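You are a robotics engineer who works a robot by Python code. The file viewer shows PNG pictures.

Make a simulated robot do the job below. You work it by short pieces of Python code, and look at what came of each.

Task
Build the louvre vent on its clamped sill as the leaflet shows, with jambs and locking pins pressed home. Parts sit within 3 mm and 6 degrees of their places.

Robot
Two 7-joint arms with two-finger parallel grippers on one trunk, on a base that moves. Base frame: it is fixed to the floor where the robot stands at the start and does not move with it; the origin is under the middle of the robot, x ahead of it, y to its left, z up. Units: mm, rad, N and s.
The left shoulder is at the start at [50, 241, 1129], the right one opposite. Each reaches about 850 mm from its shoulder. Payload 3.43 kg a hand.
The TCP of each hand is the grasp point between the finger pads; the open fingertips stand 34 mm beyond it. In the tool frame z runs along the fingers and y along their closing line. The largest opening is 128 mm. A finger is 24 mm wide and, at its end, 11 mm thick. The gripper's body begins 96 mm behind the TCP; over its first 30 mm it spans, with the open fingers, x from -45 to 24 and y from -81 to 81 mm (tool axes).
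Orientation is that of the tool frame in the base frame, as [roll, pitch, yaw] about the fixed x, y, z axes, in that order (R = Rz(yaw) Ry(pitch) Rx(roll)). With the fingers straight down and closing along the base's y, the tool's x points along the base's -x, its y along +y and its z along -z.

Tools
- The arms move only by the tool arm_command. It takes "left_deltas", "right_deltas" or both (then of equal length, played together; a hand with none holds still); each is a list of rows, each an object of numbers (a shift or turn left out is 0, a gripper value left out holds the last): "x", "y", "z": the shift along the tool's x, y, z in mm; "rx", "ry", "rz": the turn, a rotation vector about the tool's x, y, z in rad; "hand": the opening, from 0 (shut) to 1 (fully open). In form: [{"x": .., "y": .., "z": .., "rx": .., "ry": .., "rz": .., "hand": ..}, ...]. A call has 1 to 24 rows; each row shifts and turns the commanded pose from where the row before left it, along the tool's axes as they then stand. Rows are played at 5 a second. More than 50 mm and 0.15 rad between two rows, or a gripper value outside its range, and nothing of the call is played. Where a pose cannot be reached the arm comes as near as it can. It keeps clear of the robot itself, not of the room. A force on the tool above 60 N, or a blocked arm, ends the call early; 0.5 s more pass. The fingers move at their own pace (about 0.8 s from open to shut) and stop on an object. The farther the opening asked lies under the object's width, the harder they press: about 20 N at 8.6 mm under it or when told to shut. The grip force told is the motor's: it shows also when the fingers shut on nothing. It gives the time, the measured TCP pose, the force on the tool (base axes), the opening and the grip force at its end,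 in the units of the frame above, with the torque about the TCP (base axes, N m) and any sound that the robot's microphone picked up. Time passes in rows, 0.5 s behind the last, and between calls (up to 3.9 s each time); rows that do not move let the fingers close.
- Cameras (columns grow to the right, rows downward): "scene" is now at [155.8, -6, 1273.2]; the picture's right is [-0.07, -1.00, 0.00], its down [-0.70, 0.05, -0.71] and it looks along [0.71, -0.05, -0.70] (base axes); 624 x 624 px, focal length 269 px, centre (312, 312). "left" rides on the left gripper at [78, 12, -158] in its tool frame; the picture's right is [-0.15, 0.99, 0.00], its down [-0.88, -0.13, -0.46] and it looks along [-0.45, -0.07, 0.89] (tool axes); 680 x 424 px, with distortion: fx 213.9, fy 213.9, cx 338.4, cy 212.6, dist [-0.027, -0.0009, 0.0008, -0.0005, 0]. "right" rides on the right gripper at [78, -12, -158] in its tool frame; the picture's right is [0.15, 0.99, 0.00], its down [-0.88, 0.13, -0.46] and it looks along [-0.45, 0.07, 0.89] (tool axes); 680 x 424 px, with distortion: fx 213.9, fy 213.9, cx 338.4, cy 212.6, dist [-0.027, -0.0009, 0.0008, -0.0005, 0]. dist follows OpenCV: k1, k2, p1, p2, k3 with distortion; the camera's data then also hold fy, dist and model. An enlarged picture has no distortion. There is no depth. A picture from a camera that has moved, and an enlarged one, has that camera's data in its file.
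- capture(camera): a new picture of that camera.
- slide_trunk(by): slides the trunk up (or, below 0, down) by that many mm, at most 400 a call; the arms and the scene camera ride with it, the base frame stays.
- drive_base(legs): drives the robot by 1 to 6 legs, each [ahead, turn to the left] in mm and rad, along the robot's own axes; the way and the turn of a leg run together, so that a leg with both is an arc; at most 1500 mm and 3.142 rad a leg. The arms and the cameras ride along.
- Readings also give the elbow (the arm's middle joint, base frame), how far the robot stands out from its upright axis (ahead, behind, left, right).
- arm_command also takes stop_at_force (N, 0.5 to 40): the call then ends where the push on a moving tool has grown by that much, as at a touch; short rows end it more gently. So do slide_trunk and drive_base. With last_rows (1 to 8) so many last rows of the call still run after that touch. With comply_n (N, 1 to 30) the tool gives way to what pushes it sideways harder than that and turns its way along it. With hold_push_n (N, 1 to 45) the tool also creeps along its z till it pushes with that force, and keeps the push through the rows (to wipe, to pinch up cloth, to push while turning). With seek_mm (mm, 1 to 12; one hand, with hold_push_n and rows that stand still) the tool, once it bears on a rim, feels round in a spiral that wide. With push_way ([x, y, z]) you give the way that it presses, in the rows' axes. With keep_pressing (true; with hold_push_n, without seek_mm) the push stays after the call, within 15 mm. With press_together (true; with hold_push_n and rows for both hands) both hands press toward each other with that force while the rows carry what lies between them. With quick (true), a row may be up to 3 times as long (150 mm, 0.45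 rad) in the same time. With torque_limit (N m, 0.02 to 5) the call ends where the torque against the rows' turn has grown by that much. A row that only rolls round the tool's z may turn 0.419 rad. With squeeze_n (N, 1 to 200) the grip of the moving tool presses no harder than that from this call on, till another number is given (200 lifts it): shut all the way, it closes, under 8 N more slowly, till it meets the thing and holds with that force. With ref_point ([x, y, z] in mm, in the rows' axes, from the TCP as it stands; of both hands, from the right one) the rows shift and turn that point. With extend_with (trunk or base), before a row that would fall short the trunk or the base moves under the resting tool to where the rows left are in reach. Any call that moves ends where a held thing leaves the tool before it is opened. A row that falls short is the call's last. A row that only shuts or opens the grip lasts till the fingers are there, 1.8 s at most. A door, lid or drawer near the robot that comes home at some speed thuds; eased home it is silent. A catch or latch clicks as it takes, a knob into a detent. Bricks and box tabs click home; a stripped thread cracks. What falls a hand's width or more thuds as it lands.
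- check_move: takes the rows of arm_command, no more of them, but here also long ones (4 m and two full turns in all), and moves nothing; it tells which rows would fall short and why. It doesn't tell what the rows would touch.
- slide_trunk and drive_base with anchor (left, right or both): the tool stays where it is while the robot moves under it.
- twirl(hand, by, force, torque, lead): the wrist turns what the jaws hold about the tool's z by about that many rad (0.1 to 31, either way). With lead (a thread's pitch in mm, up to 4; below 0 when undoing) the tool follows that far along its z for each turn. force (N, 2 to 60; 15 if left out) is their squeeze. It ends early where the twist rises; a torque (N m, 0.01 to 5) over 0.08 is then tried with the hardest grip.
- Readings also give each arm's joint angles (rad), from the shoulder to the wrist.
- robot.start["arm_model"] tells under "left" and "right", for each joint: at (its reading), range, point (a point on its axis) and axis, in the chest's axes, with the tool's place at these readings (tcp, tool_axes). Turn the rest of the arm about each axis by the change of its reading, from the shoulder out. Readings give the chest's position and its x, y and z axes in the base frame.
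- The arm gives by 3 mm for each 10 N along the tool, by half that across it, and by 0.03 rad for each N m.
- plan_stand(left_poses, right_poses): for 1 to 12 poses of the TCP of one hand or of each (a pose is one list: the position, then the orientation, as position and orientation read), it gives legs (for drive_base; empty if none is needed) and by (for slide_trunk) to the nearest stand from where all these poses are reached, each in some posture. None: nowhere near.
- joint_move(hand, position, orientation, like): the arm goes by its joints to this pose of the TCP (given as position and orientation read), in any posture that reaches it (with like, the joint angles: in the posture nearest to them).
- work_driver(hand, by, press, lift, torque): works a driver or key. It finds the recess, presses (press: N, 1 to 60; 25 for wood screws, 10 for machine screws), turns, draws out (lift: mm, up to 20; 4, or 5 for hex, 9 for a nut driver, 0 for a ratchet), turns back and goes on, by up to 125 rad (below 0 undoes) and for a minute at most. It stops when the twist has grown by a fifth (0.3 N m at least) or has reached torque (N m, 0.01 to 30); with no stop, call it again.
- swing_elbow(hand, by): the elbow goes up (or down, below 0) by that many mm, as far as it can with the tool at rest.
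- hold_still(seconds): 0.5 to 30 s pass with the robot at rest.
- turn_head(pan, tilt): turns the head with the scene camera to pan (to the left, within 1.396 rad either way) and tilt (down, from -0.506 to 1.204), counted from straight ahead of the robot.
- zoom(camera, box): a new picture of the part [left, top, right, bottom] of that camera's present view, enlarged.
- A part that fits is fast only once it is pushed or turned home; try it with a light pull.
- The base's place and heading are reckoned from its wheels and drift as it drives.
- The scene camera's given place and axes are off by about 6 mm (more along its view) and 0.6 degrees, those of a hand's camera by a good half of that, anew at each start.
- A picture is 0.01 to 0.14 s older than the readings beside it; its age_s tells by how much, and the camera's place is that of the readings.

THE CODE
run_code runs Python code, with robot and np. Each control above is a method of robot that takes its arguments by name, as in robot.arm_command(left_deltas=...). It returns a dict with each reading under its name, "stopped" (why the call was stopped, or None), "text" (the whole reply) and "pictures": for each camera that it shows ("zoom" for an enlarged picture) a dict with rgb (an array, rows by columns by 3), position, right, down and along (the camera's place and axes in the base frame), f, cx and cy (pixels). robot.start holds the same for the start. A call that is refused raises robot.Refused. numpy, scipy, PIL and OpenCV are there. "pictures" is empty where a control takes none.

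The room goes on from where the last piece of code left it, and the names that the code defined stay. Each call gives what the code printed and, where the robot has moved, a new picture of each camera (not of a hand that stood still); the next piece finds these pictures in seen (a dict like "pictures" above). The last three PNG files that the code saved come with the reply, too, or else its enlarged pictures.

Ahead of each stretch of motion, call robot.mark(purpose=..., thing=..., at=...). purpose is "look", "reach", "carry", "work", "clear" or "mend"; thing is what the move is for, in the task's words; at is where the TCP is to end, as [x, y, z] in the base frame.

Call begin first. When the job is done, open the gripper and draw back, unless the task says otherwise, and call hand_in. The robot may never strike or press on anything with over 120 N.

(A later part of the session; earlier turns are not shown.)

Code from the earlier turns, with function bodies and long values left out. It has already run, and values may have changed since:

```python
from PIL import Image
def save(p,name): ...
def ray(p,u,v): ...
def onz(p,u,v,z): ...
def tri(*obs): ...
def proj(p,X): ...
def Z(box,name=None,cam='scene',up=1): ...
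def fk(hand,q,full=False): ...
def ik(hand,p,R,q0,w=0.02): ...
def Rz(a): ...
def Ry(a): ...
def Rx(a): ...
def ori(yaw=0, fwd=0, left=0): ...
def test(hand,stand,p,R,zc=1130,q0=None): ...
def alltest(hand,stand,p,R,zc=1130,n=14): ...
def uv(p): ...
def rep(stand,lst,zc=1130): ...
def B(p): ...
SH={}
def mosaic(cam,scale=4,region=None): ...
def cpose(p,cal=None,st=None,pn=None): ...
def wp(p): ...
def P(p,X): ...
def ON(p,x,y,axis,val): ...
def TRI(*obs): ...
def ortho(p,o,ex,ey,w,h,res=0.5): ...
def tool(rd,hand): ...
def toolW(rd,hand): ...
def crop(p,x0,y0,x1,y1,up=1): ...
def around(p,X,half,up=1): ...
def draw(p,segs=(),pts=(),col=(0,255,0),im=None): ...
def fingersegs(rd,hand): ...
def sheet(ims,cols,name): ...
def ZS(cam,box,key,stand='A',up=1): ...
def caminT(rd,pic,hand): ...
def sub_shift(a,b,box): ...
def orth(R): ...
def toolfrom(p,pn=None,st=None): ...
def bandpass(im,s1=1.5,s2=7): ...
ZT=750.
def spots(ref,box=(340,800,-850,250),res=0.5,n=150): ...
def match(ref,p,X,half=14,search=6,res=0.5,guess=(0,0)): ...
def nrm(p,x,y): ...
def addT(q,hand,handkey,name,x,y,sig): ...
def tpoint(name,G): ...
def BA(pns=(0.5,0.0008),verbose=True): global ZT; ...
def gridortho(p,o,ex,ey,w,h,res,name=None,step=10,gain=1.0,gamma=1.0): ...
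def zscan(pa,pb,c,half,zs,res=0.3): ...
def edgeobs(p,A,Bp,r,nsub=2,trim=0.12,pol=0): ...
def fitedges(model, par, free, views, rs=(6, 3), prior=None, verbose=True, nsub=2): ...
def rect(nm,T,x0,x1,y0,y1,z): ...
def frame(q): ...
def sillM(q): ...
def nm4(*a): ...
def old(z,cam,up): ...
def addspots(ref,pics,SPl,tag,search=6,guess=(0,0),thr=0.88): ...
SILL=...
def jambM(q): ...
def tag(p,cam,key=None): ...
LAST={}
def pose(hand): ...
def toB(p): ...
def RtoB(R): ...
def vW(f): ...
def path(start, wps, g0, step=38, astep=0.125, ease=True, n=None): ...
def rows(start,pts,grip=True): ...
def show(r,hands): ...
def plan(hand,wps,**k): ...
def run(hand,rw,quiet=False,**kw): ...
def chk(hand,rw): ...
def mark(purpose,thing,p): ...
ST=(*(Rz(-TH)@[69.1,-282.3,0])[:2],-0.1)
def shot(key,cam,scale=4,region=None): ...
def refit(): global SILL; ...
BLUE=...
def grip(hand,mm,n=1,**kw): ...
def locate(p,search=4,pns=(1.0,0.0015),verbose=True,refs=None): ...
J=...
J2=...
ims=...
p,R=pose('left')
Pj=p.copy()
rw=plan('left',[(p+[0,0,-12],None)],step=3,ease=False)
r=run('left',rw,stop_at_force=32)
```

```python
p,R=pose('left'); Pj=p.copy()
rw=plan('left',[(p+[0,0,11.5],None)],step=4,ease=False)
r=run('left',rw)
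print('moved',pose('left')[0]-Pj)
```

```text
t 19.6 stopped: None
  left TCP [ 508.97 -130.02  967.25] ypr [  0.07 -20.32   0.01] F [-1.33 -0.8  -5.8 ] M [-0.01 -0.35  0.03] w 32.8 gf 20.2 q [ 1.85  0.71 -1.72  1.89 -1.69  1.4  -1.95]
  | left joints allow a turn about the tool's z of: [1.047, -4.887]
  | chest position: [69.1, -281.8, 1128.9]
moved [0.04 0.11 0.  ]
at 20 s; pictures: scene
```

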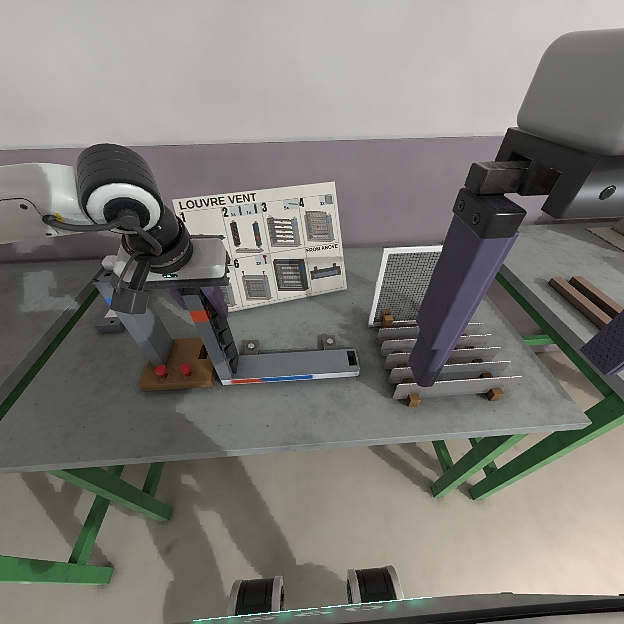

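```python
BLUE=fitedges(jambM,BLUE,['u','v','z','yaw','pit','rol'],[(SH['A0s'],['unl','wnl','unr','wnr','c1','c2','ufr','wfr','br']+nm4('h')),(SH['A2l'],['unl','wnl','unr','wnr','c1','c2','bn']+nm4('h')),(SH['A1l'],['unl','unr','wnl','wnr','bn','c1','c2','tn','wfr']+nm4('h'))],rs=(5,3,2),prior=dict(yaw=2,pit=2,rol=2))
GB=np.array([BLUE['u']-0.3,BLUE['v']+4.1,972.])
p,R=pose('left')
mark('clear','red jamb',p-R[:,2]*108+[0,0,12])
r=grip('left',64,quiet=True)
p,R=pose('left'); print(p)
RJ=ori(0.1,20)
mark('reach','blue jamb',GB)
rw=plan('left',[(p-RJ[:,2]*112+[0,0,12],RJ,None,35),(GB-RJ[:,2]*112+[0,0,8],RJ,None,35),(GB,RJ)]); chk('left',rw)
r=run('left',rw)
```

```text
u 552.72±0.30, v 25.25±0.27, z 1017.37±0.24, yaw 0.37±0.12, pit -0.08±0.06, rol 0.15±0.06 | n 74 med 0.09
   out: []
[ 509.17 -129.92  967.54]
13 rows: every row is in reach
t 23.7 stopped: None
  left TCP [550.91  28.57 973.11] ypr [  0.05 -19.72   0.04] F [-0.68  0.17 -0.6 ] M [ 0.03  0.02 -0.03] w 63.9 gf 0.1 q [ 1.82  1.01 -1.69  1.69 -1.65  1.38 -2.45]
  | left joints allow a turn about the tool's z of: [0.524, -5.411]
  | chest position: [68.0, -281.6, 1128.5]
at 24 s; pictures: scene, left
```

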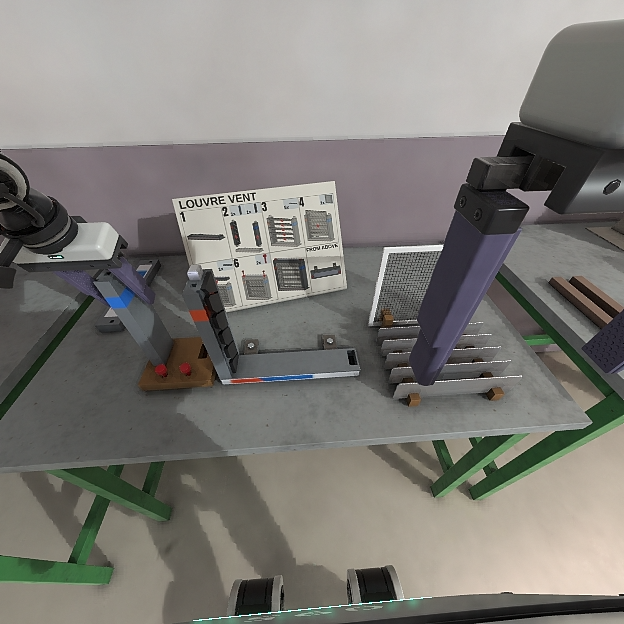

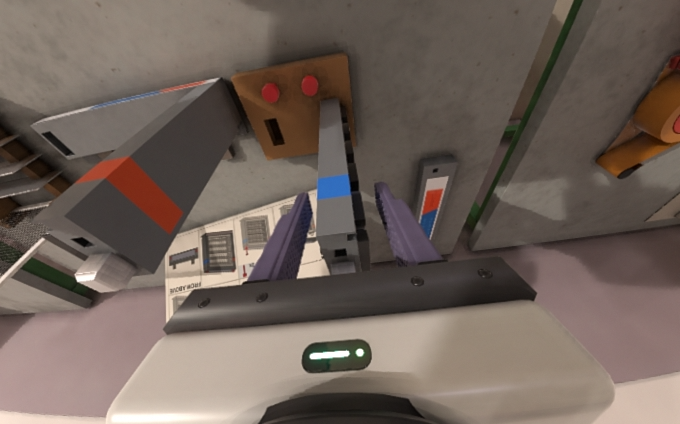

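```python
shot('A4s','scene',4,(150,240,400,440)); shot('A4l','left',3,(20,20,500,300))
for k in ('A4s','A4l'): locate(SH[k])
RS=dict(J2,u=507.5,pit=0,z=1017.6,v=-126.5)
RS=fitedges(jambM,RS,['u','v','z','yaw','pit','rol'],[(SH['A4s'],['unl','wnl','c1','c2','tl']+nm4('h')),(SH['A4l'],['unl','wnl','unr','wnr','c1','c2','tn','ufl','wfl']+nm4('h'))],rs=(8,4,2),prior=dict(yaw=.5,pit=2,rol=2))
B2=fitedges(jambM,BLUE,['u','v','z','yaw','pit','rol'],[(SH['A0s'],['unl','wnl','unr','wnr','c1','c2','ufr','wfr','br']+nm4('h')),(SH['A4l'],['unl','wnl','unr','wnr','c1','c2','bn','tn']+nm4('h'))],rs=(5,3,2),prior=dict(yaw=2,pit=2,rol=2))
print(toolfrom(SH['A4l'])[0])
ims=[draw(around(SH['A4s'],(500,-126,920),(200,300),1.5),list(jambM(RS).values())),draw(around(SH['A4l'],(500,-126,950),(330,330),1.3),list(jambM(RS).values()))]
sheet(ims,2,'z1.png')
a=gridortho(SH['A4s'],(465,RS['v']-12.35-8,1045),(1,0,0),(0,0,-1),85,265,0.27,gamma=0.55)
b=gridortho(SH['A4s'],(465,RS['v']-12.35-8,1045),(1,0,0),(0,0,-1),85,110,0.12,gamma=0.55)
sheet([a,b],2,'z2.png')
print('leaflet',[ON(SH['A0s'],x*4,(y-170)*4,2,ZT) for x,y in ((207,316),(346,290))])
```

```text
A4s 75 spots, pn [-0.24  0.3  -0.03] [ 0.09 -0.1   0.04] med res 0.04
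A4l 42 spots, pn [-0.17  0.56  0.35] [-0.34 -0.78  1.34] med res 0.05
u 508.34±0.09, v -126.34±0.10, z 1018.20±0.08, yaw -0.09±0.19, pit -0.00±0.05, rol 0.01±0.06 | n 43 med 0.05
   out: [('A4s', 'tl', 1.0)]
u 553.35±0.15, v 25.83±0.10, z 1017.00±0.12, yaw 0.26±0.16, pit 0.02±0.05, rol 0.08±0.04 | n 50 med 0.08
   out: []
[550.98  29.26 973.55]
leaflet [array([696.86, -33.87, 761.04]), array([ 776.73, -432.11,  761.04])]
at 24 s; pictures: z1.png, z2.png
```

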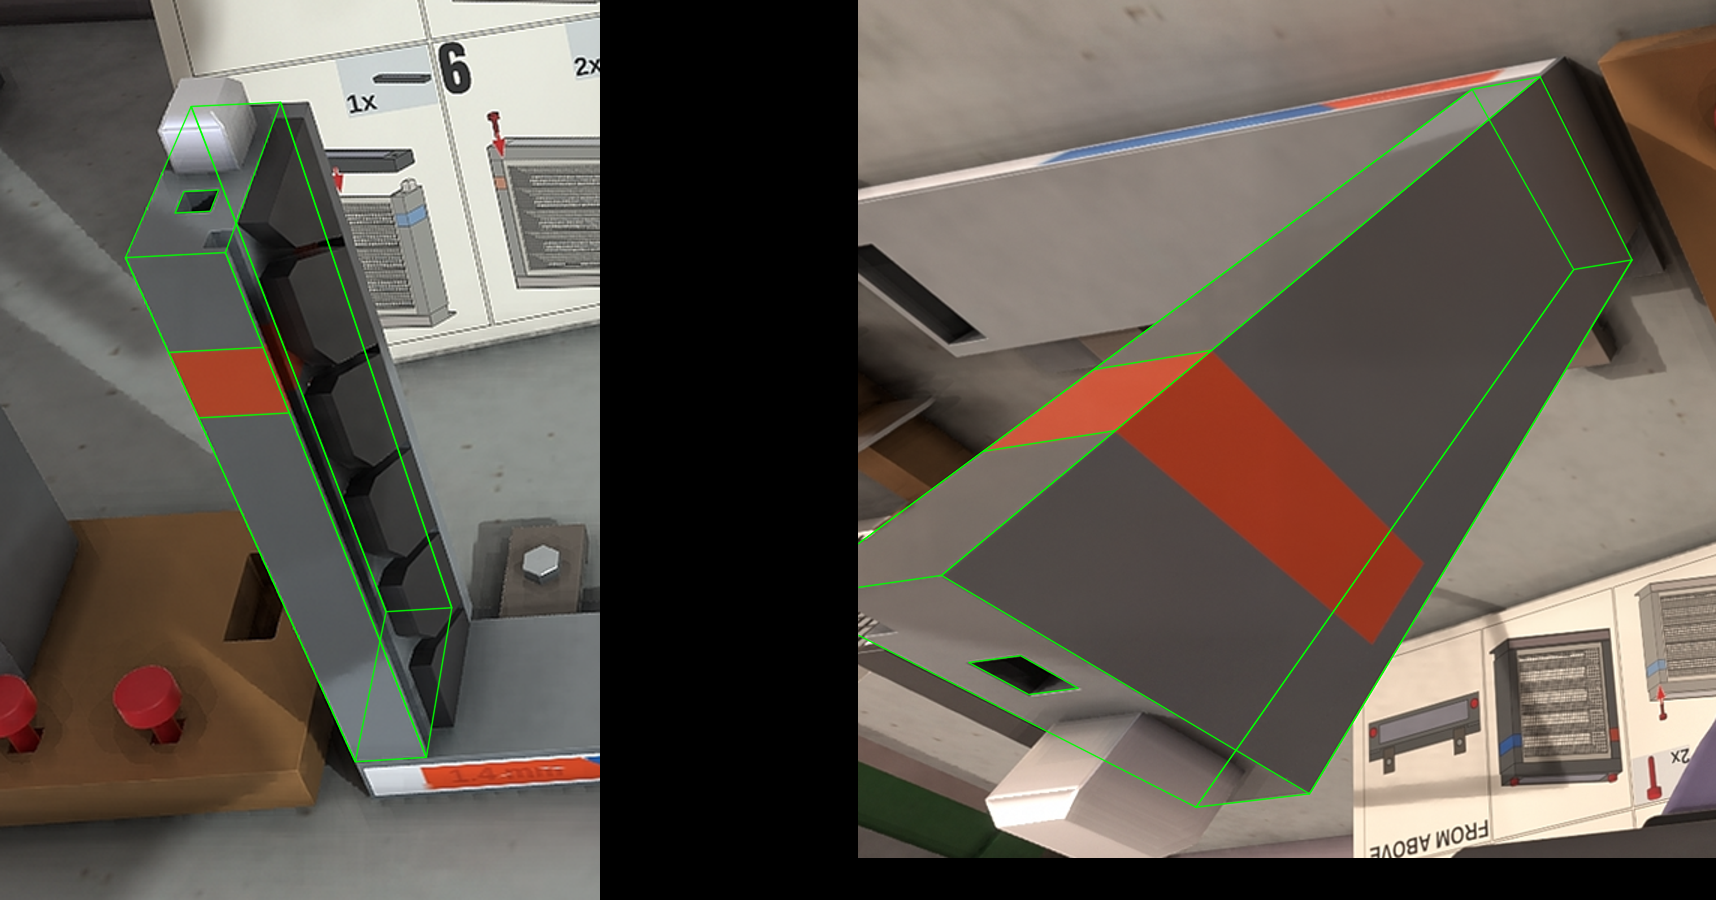

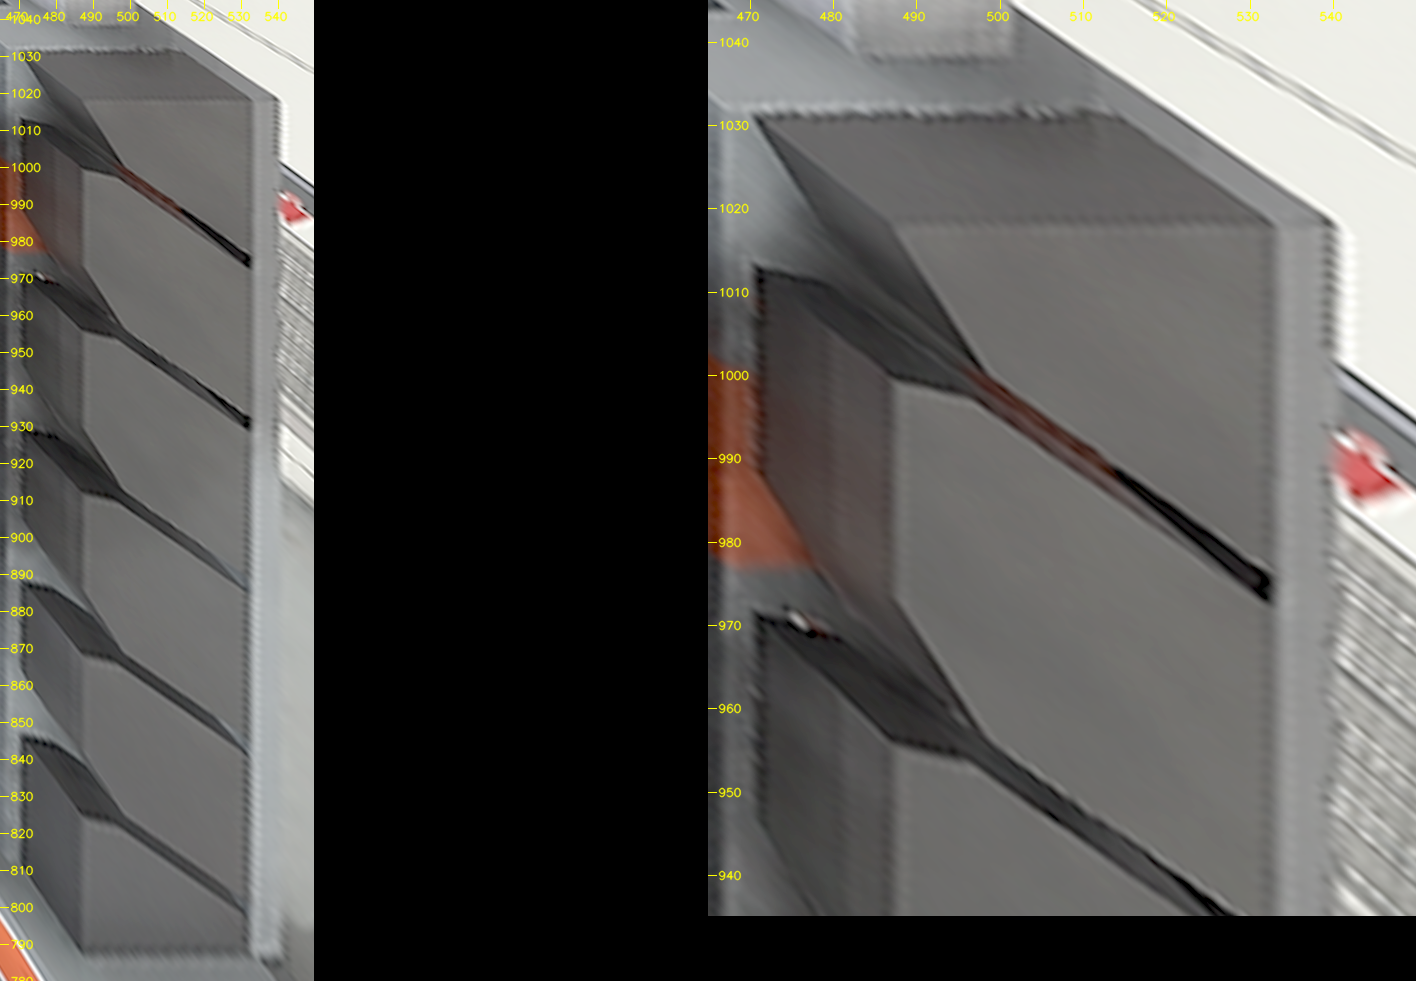

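```python
p0=pose('left')[0]
r=grip('left',0)
p,R=pose('left')
tg=p+[-45.0,-426.2,34.5]
mark('carry','blue jamb',tg-[0,0,33])
wps=[(p+[0,0,52],None,None,22),(p+[50,-75,56],None,None,40),(p+[50,-215,56],None,None,60),(tg+[0,0,18],None,None,25),(tg,None)]
st=pose('left'); pts=path(st,wps,0,step=30)
# slow start while the tenon leaves its socket
pts=[(p+[0,0,5],R,0),(p+[0,0,14],R,0)]+path((p+[0,0,14],R),wps,0,step=30)
print(np.array([a[0]-p for a in pts]).T)
rw=rows(st,pts,False); chk('left',rw)
```

```text
t 24.5 stopped: None
  left TCP [551.02  28.68 973.29] ypr [  0.03 -19.67   0.08] F [0.19 0.36 0.4 ] M [0.04 0.02 0.02] w 32.8 gf 20.4 q [ 1.82  1.01 -1.69  1.69 -1.65  1.38 -2.45]
  | left joints allow a turn about the tool's z of: [0.524, -5.411]
  | chest position: [68.0, -281.5, 1128.5]
[[   0.      0.      0.      2.28   17.3    33.29   44.75   49.75   50.     49.8    47.2    41.49   32.72   21.24    9.16   -2.92  -15.    -27.07
   -39.12  -44.72  -45.  ]
 [   0.      0.      0.     -3.42  -25.96  -50.64  -77.69 -106.64 -136.08 -165.53 -194.85 -223.73 -251.82 -278.93 -305.79 -332.64 -359.49 -386.35
  -413.13 -425.57 -426.2 ]
 [   5.     14.     23.82   45.08   53.38   54.66   55.58   55.98   56.     55.99   55.9    55.69   55.36   54.94   54.5    54.05   53.61   53.16
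    51.76   41.23   34.5 ]]
21 rows: every row is in reach
at 25 s; pictures: scene, left
```

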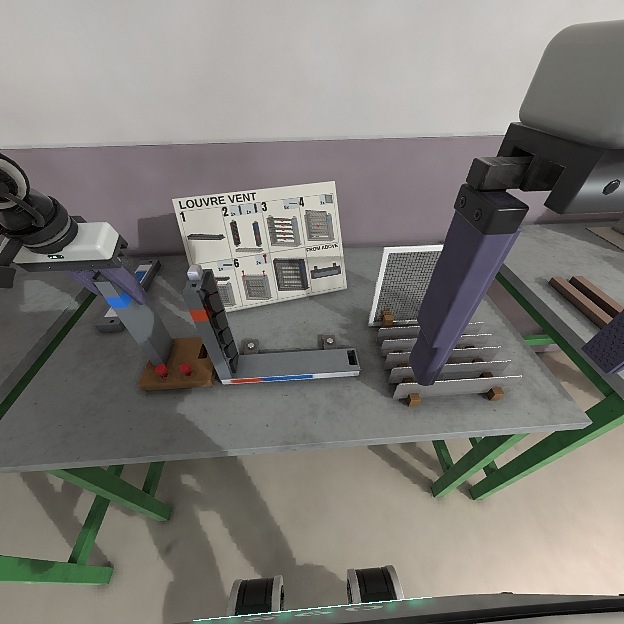

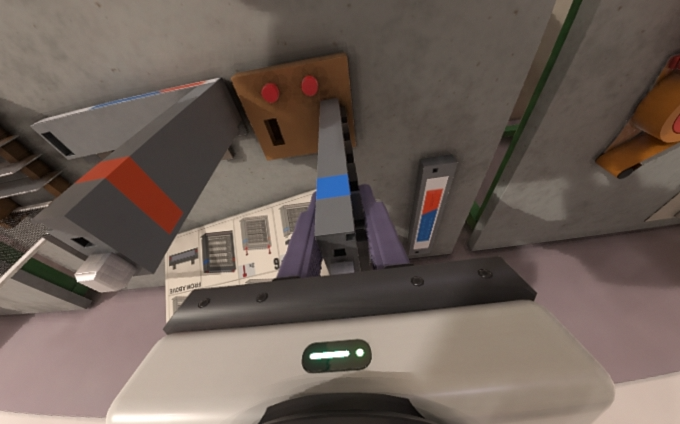

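```python
r=run('left',rw)
shot('A5s','scene',4,(250,230,420,440)); shot('A5l','left',3,(200,20,520,280))
for k in ('A5s','A5l'): locate(SH[k])
dp=pose('left')[0]-p
J=dict(B2,u=B2['u']+dp[0],v=B2['v']+dp[1],z=B2['z']+dp[2],D=65.4,W=24.7,H=231.5,c1=-32.9,c2=-57.9,hu=-11.0,hw=9)
J=fitedges(jambM,J,['u','v','z','yaw','pit','rol'],[(SH['A5s'],['unl','wnl','unr','wnr','bn','c1','c2']),(SH['A5l'],['unl','wnl','unr','wnr','bn','c1','c2','tn']+nm4('h'))],rs=(8,4,2),prior=dict(yaw=.3,pit=2,rol=2))
TEN=0.9
print('tenon tip',frame(J)(TEN,0,-231.5-20),'mortise',frame(SILL)(0,-SILL['d']/2,0))
ims=[draw(around(SH['A5s'],(500,-400,910),(200,300),1.5),list(jambM(J).values())+list(sillM(SILL).values())),draw(around(SH['A5l'],(490,-400,930),(150,220),2),list(jambM(J).values()))]
sheet(ims,2,'z1.png')
```

```text
t 29.1 stopped: None
  left TCP [ 507.19 -397.38 1008.98] ypr [  0.08 -19.68  -0.24] F [-0.17 -0.27 -3.  ] M [-0.   -0.02  0.01] w 33.1 gf 19.8 q [ 1.87 -0.12 -1.63  1.22 -1.59  1.5  -1.79]
  | left joints allow a turn about the tool's z of: [1.047, -4.712]
  | chest position: [68.9, -281.6, 1130.4]
A5s 39 spots, pn [-0.13  0.16  0.11] [0.24 0.2  0.08] med res 0.04
A5l 14 spots, pn [-0.2   0.9  -0.09] [ 0.32 -0.09  1.6 ] med res 0.05
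u 509.42±0.34, v -399.95±0.20, z 1052.60±0.31, yaw -0.15±0.39, pit 0.05±0.07, rol -0.19±0.06 | n 38 med 0.12
   out: []
tenon tip [ 510.12 -400.79  801.1 ] mortise [ 509.12 -400.38  786.1 ]
at 29 s; pictures: scene, left, z1.png
```

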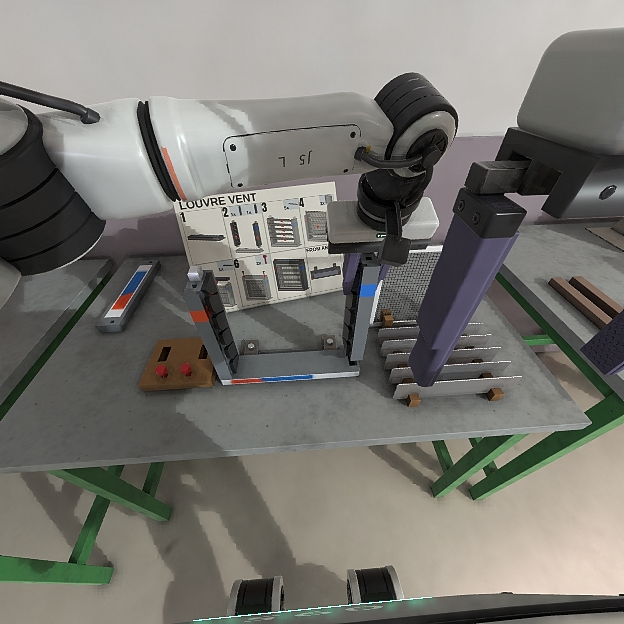

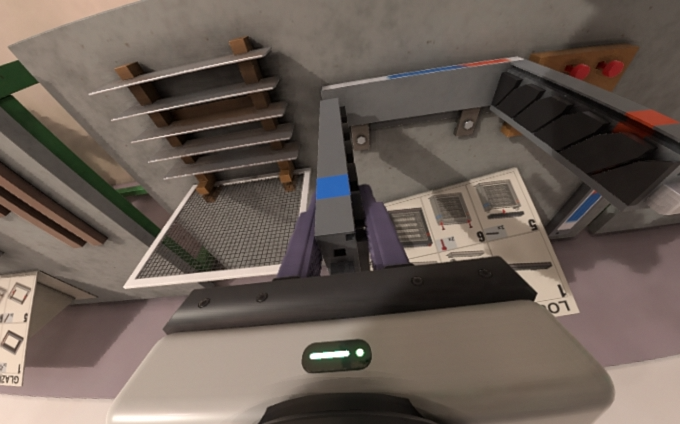

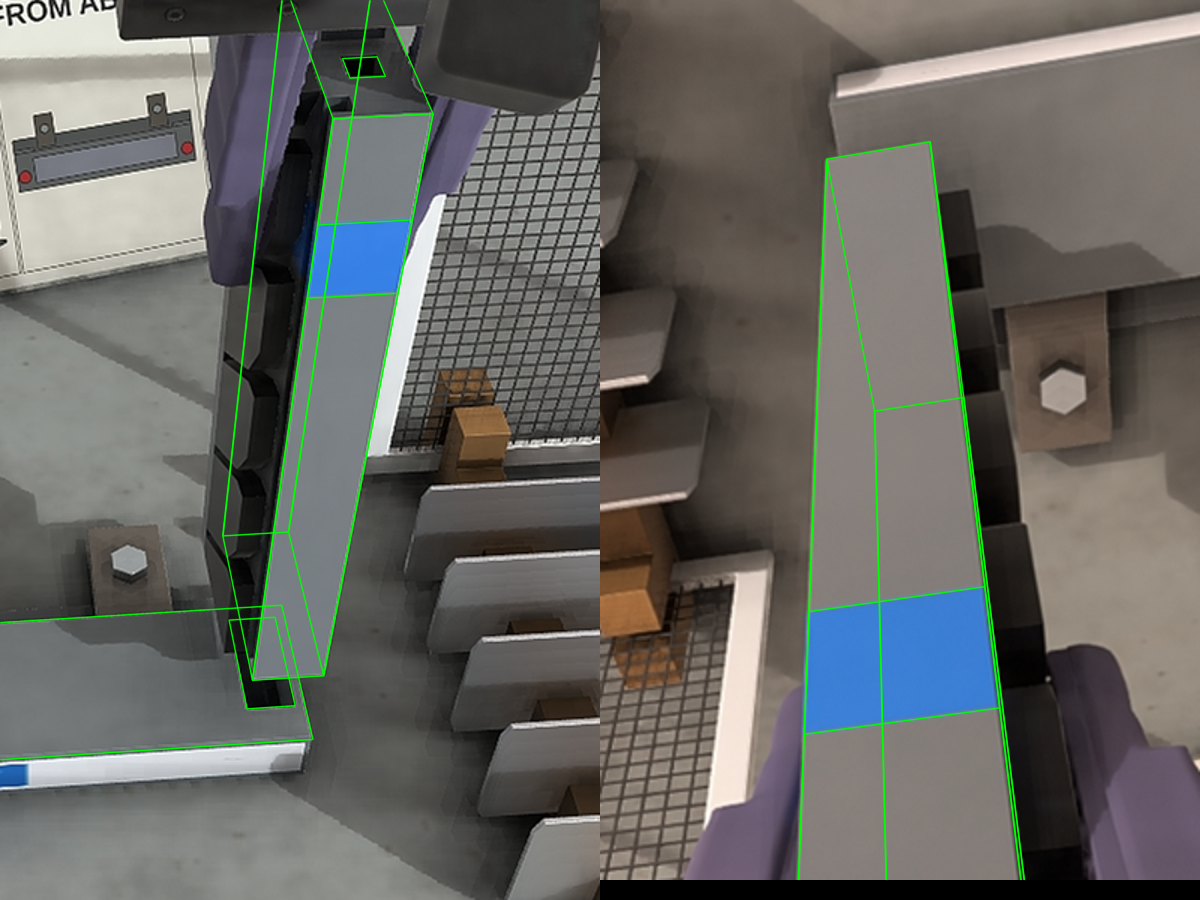

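```python
shot('A5l2','left',4,(60,10,340,310)); locate(SH['A5l2'])
p,R=pose('left'); Pj=p.copy()
rw=plan('left',[(p+[-0.8,0.5,-7],None),(p+[-0.8,0.5,-35],None)],step=5,ease=False)
r=run('left',rw,stop_at_force=12)
d=pose('left')[0]-Pj; print('down',d)
if d[2]<-30:
    p,R=pose('left'); mark('work','blue jamb',p-[0,0,2])
    r=run('left',plan('left',[(p+[0,0,-13],None)],step=3.3,ease=False),stop_at_force=32)
    print('down',pose('left')[0]-Pj)
```

```text
A5l2 16 spots, pn [-0.46  1.11  0.52] [-0.39 -1.03  1.35] med res 0.20
t 31.2 stopped: None
  left TCP [ 506.44 -396.56  974.63] ypr [  0.13 -19.6   -0.34] F [-0.75  0.7  -0.2 ] M [ 0.14 -0.03  0.04] w 33.1 gf 19.8 q [ 1.82 -0.12 -1.67  1.26 -1.63  1.46 -1.75]
  | left joints allow a turn about the tool's z of: [1.222, -4.712]
  | chest position: [68.8, -281.7, 1130.4]
down [ -0.75   0.82 -34.36]
t 32.5 stopped: None
  left TCP [ 506.26 -397.34  971.48] ypr [  0.13 -19.93  -0.04] F [ 0.72 -2.86 17.  ] M [0.61 0.29 0.16] w 33.1 gf 20.4 q [ 1.82 -0.12 -1.68  1.25 -1.64  1.45 -1.75]
  | left joints allow a turn about the tool's z of: [1.222, -4.712]
  | chest position: [67.1, -282.5, 1129.1]
  | heard: snap
down [ -0.93   0.04 -37.5 ]
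at 32 s; pictures: scene, left, 186_zoom.png, 187_zoom.png, 188_zoom.png
```

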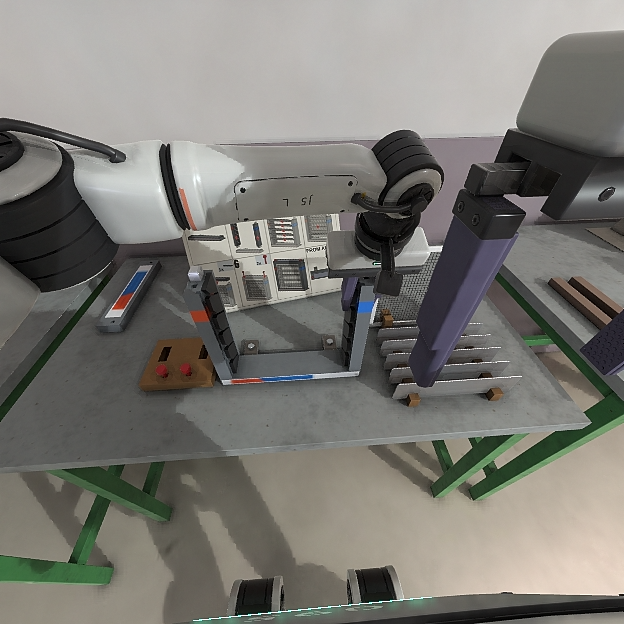

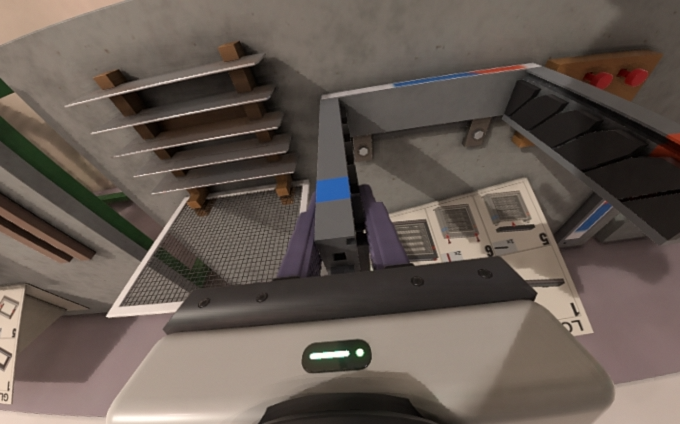

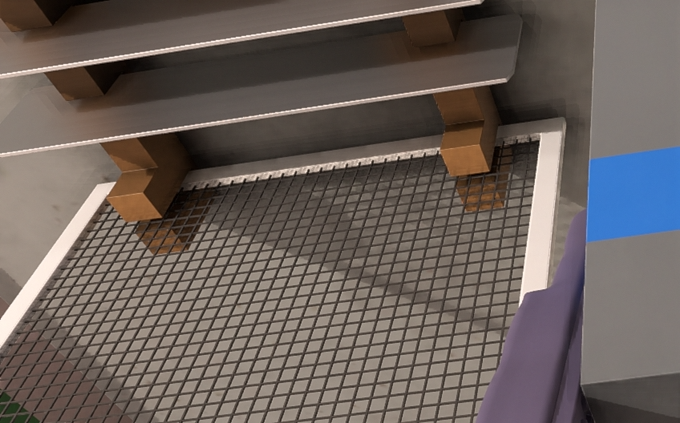

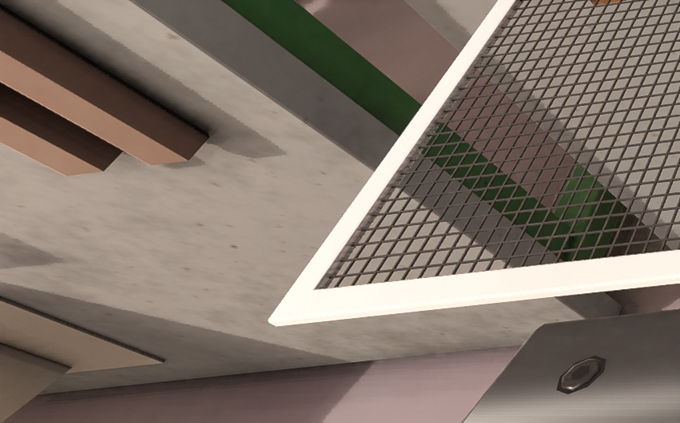

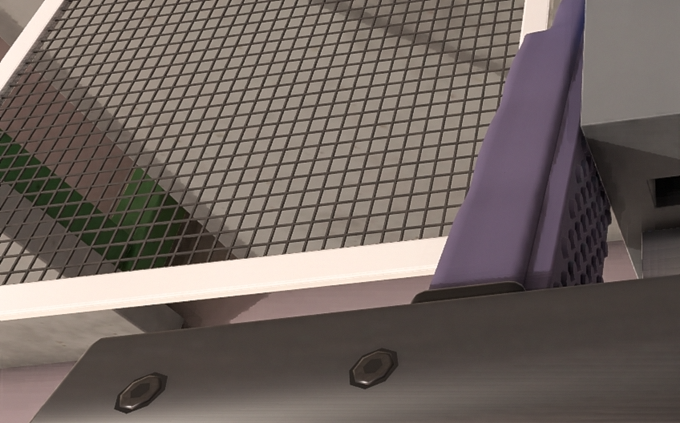

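```python
p,R=pose('left')
PK=np.array([440,40,1095.])
mark('clear','blue jamb',PK)
st=(p,R)
rw=rows(st,[(p+[0,0,4],R,0),(p+[0,0,8],R,0)])+[{'hand':0.5}]
r=run('left',rw,quiet=True)
p,R=pose('left'); print(p)
rw=plan('left',[(p-RJ[:,2]*120+[0,0,14],RJ,None,45),(PK,ori(0,10))],step=44); chk('left',rw)
r=run('left',rw)
```

```text
[ 507.34 -396.98  968.83]
15 rows: every row is in reach
t 37.1 stopped: None
  left TCP [ 439.45   41.3  1093.74] ypr [-0.04 -9.97 -0.16] F [-0.07 -0.7   0.7 ] M [-0.02  0.03 -0.04] w 64.2 gf 0.0 q [ 2.    1.1  -1.46  1.79 -1.37  1.87 -2.42]
  | left joints allow a turn about the tool's z of: [0.524, -5.411]
  | chest position: [68.9, -281.2, 1128.2]
at 37 s; pictures: scene, left
```

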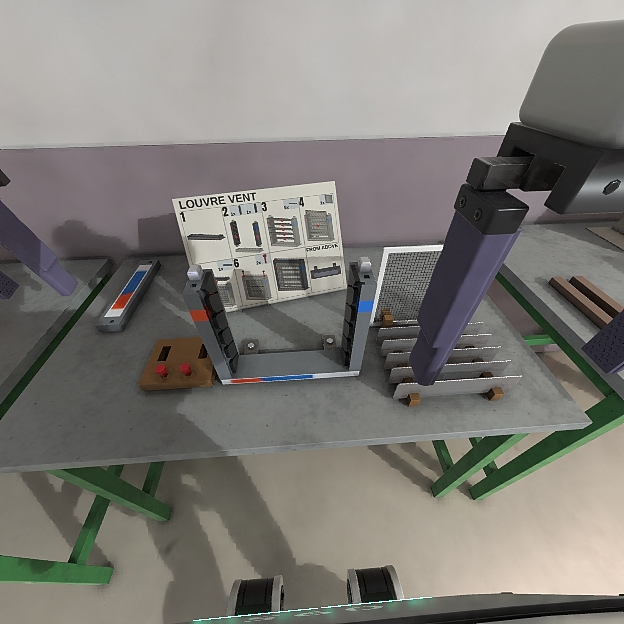

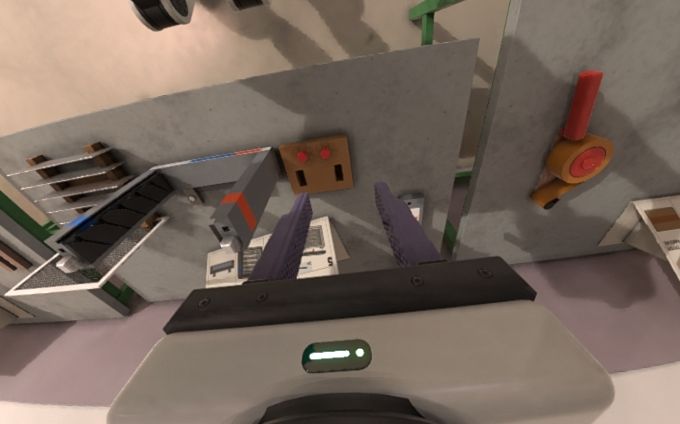

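```python
shot('A6s','scene',5,(170,235,540,440)); shot('A6l','left',4,(0,90,330,310)); shot('A6r','right',5,(200,165,420,285))
for k in ('A6s','A6l','A6r'): locate(SH[k])
BS=dict(RS,v=-400.3)
BS=fitedges(jambM,BS,['u','v','z','yaw','pit','rol'],[(SH['A6s'],['unr','wnr','unl','wnl','c1','c2','tn']+nm4('h')),(SH['A6l'],['unr','wnr','c1','c2','ufl'])],rs=(5,3,2),prior=dict(yaw=.3,pit=2,rol=2,u=1,z=1))
RS2=fitedges(jambM,RS,['u','v','z','yaw','pit','rol'],[(SH['A6s'],['unl','wnl','c1','c2']+nm4('h')),(SH['A6l'],['unl','wnl','unr','wnr','c1','c2','tn','ufl','wfl']+nm4('h'))],rs=(5,3,2),prior=dict(yaw=.3,pit=2,rol=2))
a=gridortho(SH['A6s'],(470,RS['v']-12.35-8,1030),(1,0,0),(0,0,-1),80,250,0.25,gamma=0.55)
b=gridortho(SH['A6s'],(470,BS['v']+12.35+8,1030),(1,0,0),(0,0,-1),80,250,0.25,gamma=0.55)
c=gridortho(SH['A6l'],(470,BS['v']+12.35+8,1030),(1,0,0),(0,0,-1),80,250,0.25,gamma=0.55)
d=gridortho(SH['A5l'],(470,RS['v']-12.35-8,1030),(1,0,0),(0,0,-1),80,250,0.25,gamma=0.55)
sheet([a,b,c,d],4,'z1.png')
Image.fromarray(around(SH['A6s'],(480,-600,800),(450,330),1.3)['rgb']).save('z2.png')
Image.fromarray(around(SH['A5l2'],(480,-600,800),(500,330),1.3)['rgb']).save('z3.png')
```

```text
A6s 78 spots, pn [0.04 0.31 0.09] [0.01 0.4  0.1 ] med res 0.06
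A6l 52 spots, pn [0.09 0.   0.49] [-0.46 -1.74  1.32] med res 0.08
A6r 33 spots, pn [ 0.27  0.52 -0.51] [-0.25  0.61  0.9 ] med res 0.08
u 508.34±0.20, v -400.49±0.16, z 1018.11±0.21, yaw -0.00±0.27, pit 0.08±0.10, rol 0.03±0.07 | n 30 med 0.06
   out: []
u 508.31±0.11, v -126.33±0.09, z 1018.11±0.12, yaw -0.26±0.16, pit 0.00±0.07, rol -0.03±0.05 | n 42 med 0.09
   out: []
at 37 s; pictures: z1.png, z2.png, z3.png
```

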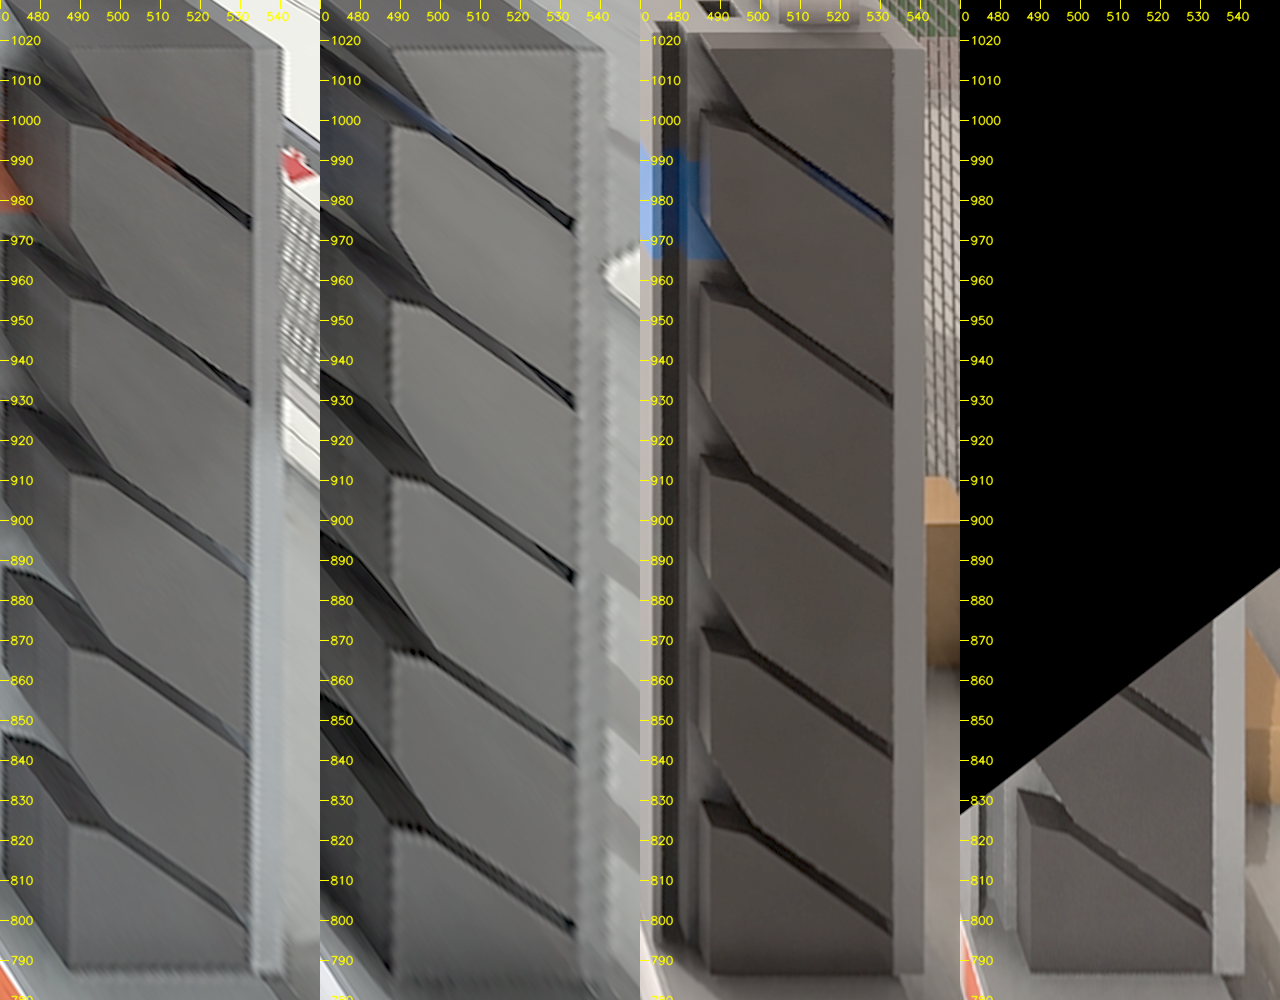

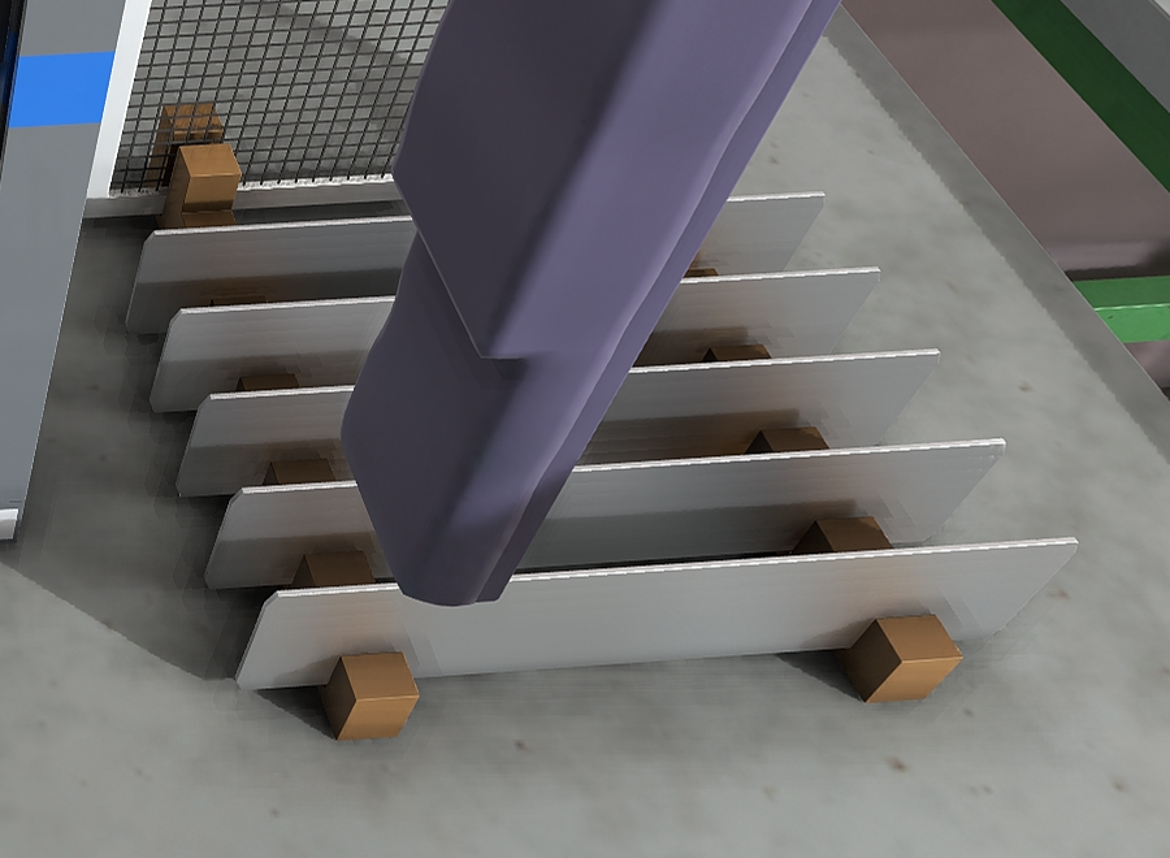

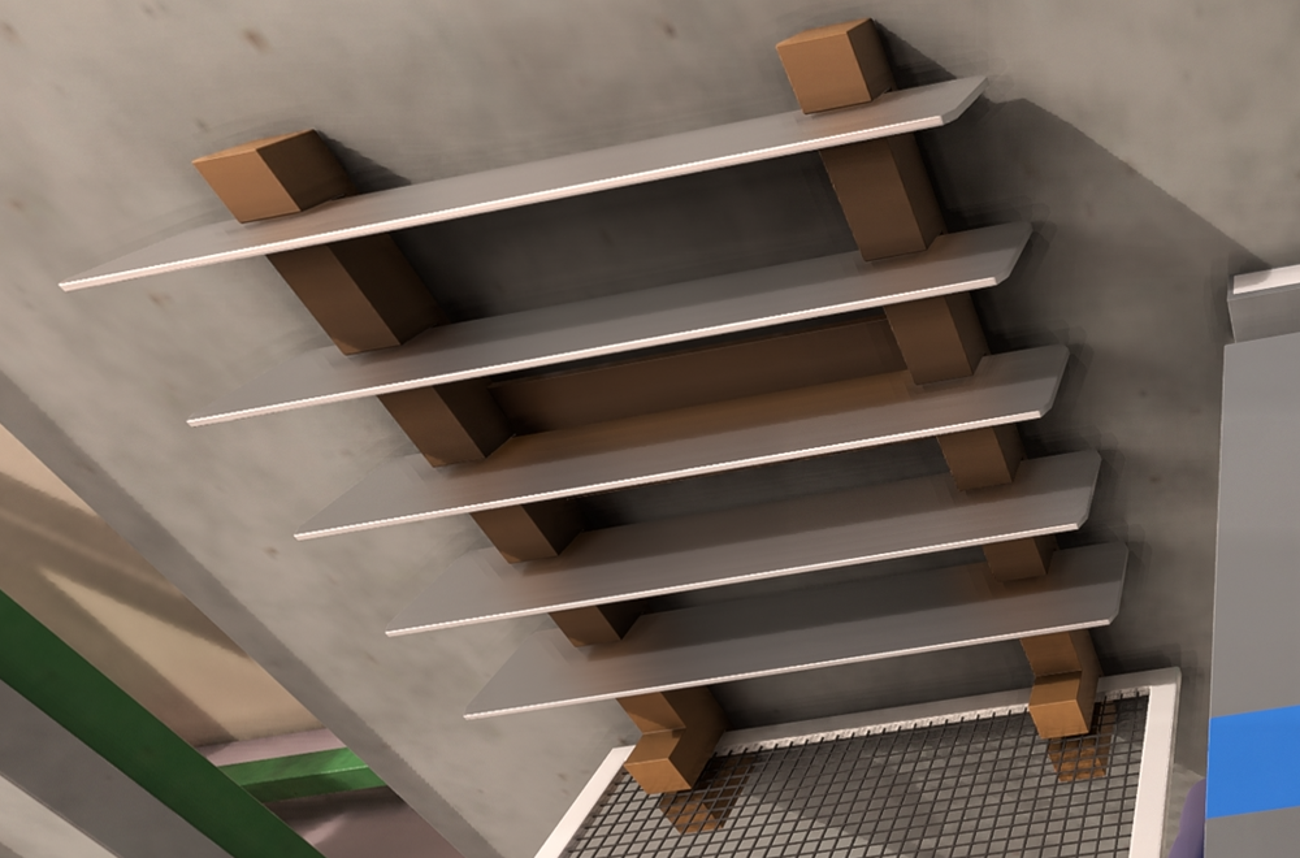

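```python
qa=around(SH['A6s'],(480,-600,800),(450,330),1.3); qb=around(SH['A5l2'],(480,-600,800),(500,330),1.3)
Ls=[((277,593),(941,120)),((242,490),(995,282)),((211,396),(1041,413)),((183,311),(1078,526)),((155,232),(1110,622))]
Rs=[((1075,540),(62,287)),((1002,441),(190,423)),((937,351),(296,537)),((877,269),(387,634)),((822,194),(465,717))]
for (a,b),(c,d) in zip(Ls,Rs): print(TRI((qa,*a),(qb,*b)),TRI((qa,*c),(qb,*d)))
print('bottom',ON(qa,241,689,2,ZT),ON(qb,980,76,2,ZT))
print('blocks',TRI((qa,342,655),(qb,874,100)),TRI((qa,418,694),(qb,777,47)))
def slatM(q):
    # origin: middle of the top edge; x thickness, y length
    T=frame(q); t,L,H,c=q['t']/2,q['L']/2,q['H'],q['c']
    M={}
    for a,x in (('n',-t),('f',t)):
        M['t'+a]=(T(x,-L+c,0),T(x,L-c,0)); M['t'+a+'l']=(T(x,L-60,0),T(x,L-c,0)); M['t'+a+'r']=(T(x,-L+c,0),T(x,-L+60,0))
        M['b'+a]=(T(x,-L+c,-H),T(x,L-c,-H)); M['b'+a+'l']=(T(x,L-22,-H),T(x,L-c,-H)); M['b'+a+'m']=(T(x,-60,-H),T(x,60,-H))
        M['l'+a]=(T(x,L,-c),T(x,L,-H+c)); M['r'+a]=(T(x,-L,-c),T(x,-L,-H+c)); M['r'+a+'u']=(T(x,-L,-c),T(x,-L,-H/2)); M['l'+a+'u']=(T(x,L,-c),T(x,L,-H/2))
    return M
```

```text
(array([ 414.77, -471.13,  822.61]), [0.2, 0.2]) (array([ 414.42, -713.1 ,  822.53]), [0.0, 0.0])
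(array([ 451.23, -471.49,  821.59]), [0.1, 0.1]) (array([ 450.27, -712.73,  822.74]), [0.1, 0.1])
(array([ 486.1 , -470.76,  823.26]), [0.3, 0.3]) (array([ 486.03, -712.8 ,  822.93]), [0.1, 0.1])
(array([ 522.75, -471.44,  821.97]), [0.5, 0.5]) (array([ 521.98, -712.96,  822.76]), [0.2, 0.2])
(array([ 558.92, -471.25,  822.  ]), [0.3, 0.3]) (array([ 557.61, -712.83,  822.83]), [0.2, 0.2])
bottom [ 417.1  -473.46  761.04] [ 414.78 -473.08  761.04]
blocks (array([ 412.41, -497.5 ,  787.54]), [0.6, 0.6]) (array([ 398.3 , -516.86,  787.07]), [0.0, 0.0])
at 37 s; pictures: none, as the robot has not moved
```

```python
SL=[]
for i in range(5):
    q=dict(u=414.6+35.9*i,v=-592.1,z=822.6,yaw=0,pit=0,rol=0,t=2,L=248,H=60,c=3)
    q=fitedges(slatM,q,['u','v','z','yaw','pit','L','H'],[(SH['A6s'],['tnl','tnr','tfl','tfr','ln','rnu']+(['bnl','bnm'] if i==0 else [])),(SH['A5l2'],['tn','tf','ln','rnu']+(['bnl'] if i==0 else [])),(SH['A6r'],['tnl','tfl','ln']),(SH['A0l'],['tn','tf'])],rs=(3,2),prior=dict(yaw=.3,pit=2,L=1,H=2))
    SL.append(q)
segs=[s for q in SL for s in slatM(q).values()]
ims=[draw(around(SH['A6s'],(420,v,795),(110,110),2.7),segs) for v in (-475,-705)]+[draw(around(SH['A5l2'],(420,v,800),(110,110),2.7),segs) for v in (-475,-705)]
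sheet(ims,2,'z1.png')
rdn=LAST['r']; qr=np.array(rdn['right_joint angles'])
qg,e,er,mg,Pp=test('right',ST,(414.6,-592,900),ori(-90),1128,q0=np.array([1.39,1.15,-1.6,1.98,-1.72,1.42,-0.73])); print(qg,e,mg)
for t in np.linspace(0,1,11):
    p,R,PP=fk('right',qr+(qg-qr)*t,True); o=np.array([ST[0],ST[1],1128]); print(round(t,1),(p+o).round(),R[:,2],(PP[3]+o).round(),(PP[5]+o).round())
```

```text
u 414.61±0.10, v -592.24±0.20, z 822.69±0.25, yaw -0.06±0.03, pit -0.35±0.23, L 247.43±0.37, H 59.76±0.60 | n 35 med 0.08
   out: [('A6s', 'bnl', -0.6)]
u 450.49±0.14, v -592.36±0.25, z 822.65±0.29, yaw -0.07±0.04, pit -2.22±0.46, L 247.87±0.41, H 60.00±2.00 | n 27 med 0.06
   out: [('A5l2', 'ln', 0.8)]
u 486.45±0.16, v -592.15±0.33, z 822.44±0.29, yaw -0.08±0.04, pit -1.71±0.72, L 247.83±0.38, H 60.00±2.00 | n 30 med 0.06
   out: []
u 522.35±0.21, v -592.30±0.27, z 822.39±0.32, yaw -0.08±0.04, pit -2.23±0.73, L 247.77±0.35, H 60.00±2.00 | n 29 med 0.06
   out: []
u 558.37±0.25, v -592.08±0.27, z 822.11±0.36, yaw -0.13±0.05, pit -1.22±0.82, L 247.69±0.34, H 60.00±2.00 | n 30 med 0.07
   out: [('A6s', 'tfr', 1.5)]
[ 1.69  1.12 -1.69  1.97 -1.53  1.54 -0.73] 0.0 0.47
0.0 [ 260. -447. 1142.] [-0.  0. -1.] [ 118. -713. 1371.] [ 260. -448. 1378.]
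0.1 [ 294. -511. 1153.] [ 0.1   0.05 -0.99] [  73. -747. 1350.] [ 270. -523. 1387.]
0.2 [ 312. -575. 1151.] [ 0.17  0.1  -0.98] [  38. -778. 1317.] [ 271. -599. 1382.]
0.3 [ 322. -627. 1133.] [ 0.22  0.17 -0.96] [  17. -803. 1275.] [ 271. -666. 1360.]
0.4 [ 330. -660. 1099.] [ 0.23  0.24 -0.95] [  11. -823. 1230.] [ 276. -716. 1322.]
0.5 [ 341. -672. 1057.] [ 0.21  0.3  -0.93] [  22. -836. 1186.] [ 292. -742. 1277.]
0.6 [ 356. -663. 1014.] [ 0.16  0.34 -0.93] [  46. -842. 1150.] [ 318. -743. 1233.]
0.7 [ 372. -641.  975.] [ 0.1   0.34 -0.93] [  81. -841. 1126.] [ 349. -722. 1195.]
0.8 [ 387. -615.  942.] [ 0.04  0.29 -0.96] [ 122. -833. 1116.] [ 378. -684. 1168.]
0.9 [ 401. -596.  917.] [ 0.    0.17 -0.98] [ 164. -820. 1123.] [ 401. -637. 1149.]
1.0 [ 415. -591.  900.] [ 0.  0. -1.] [ 201. -802. 1144.] [ 415. -591. 1136.]
at 37 s; pictures: z1.png
```

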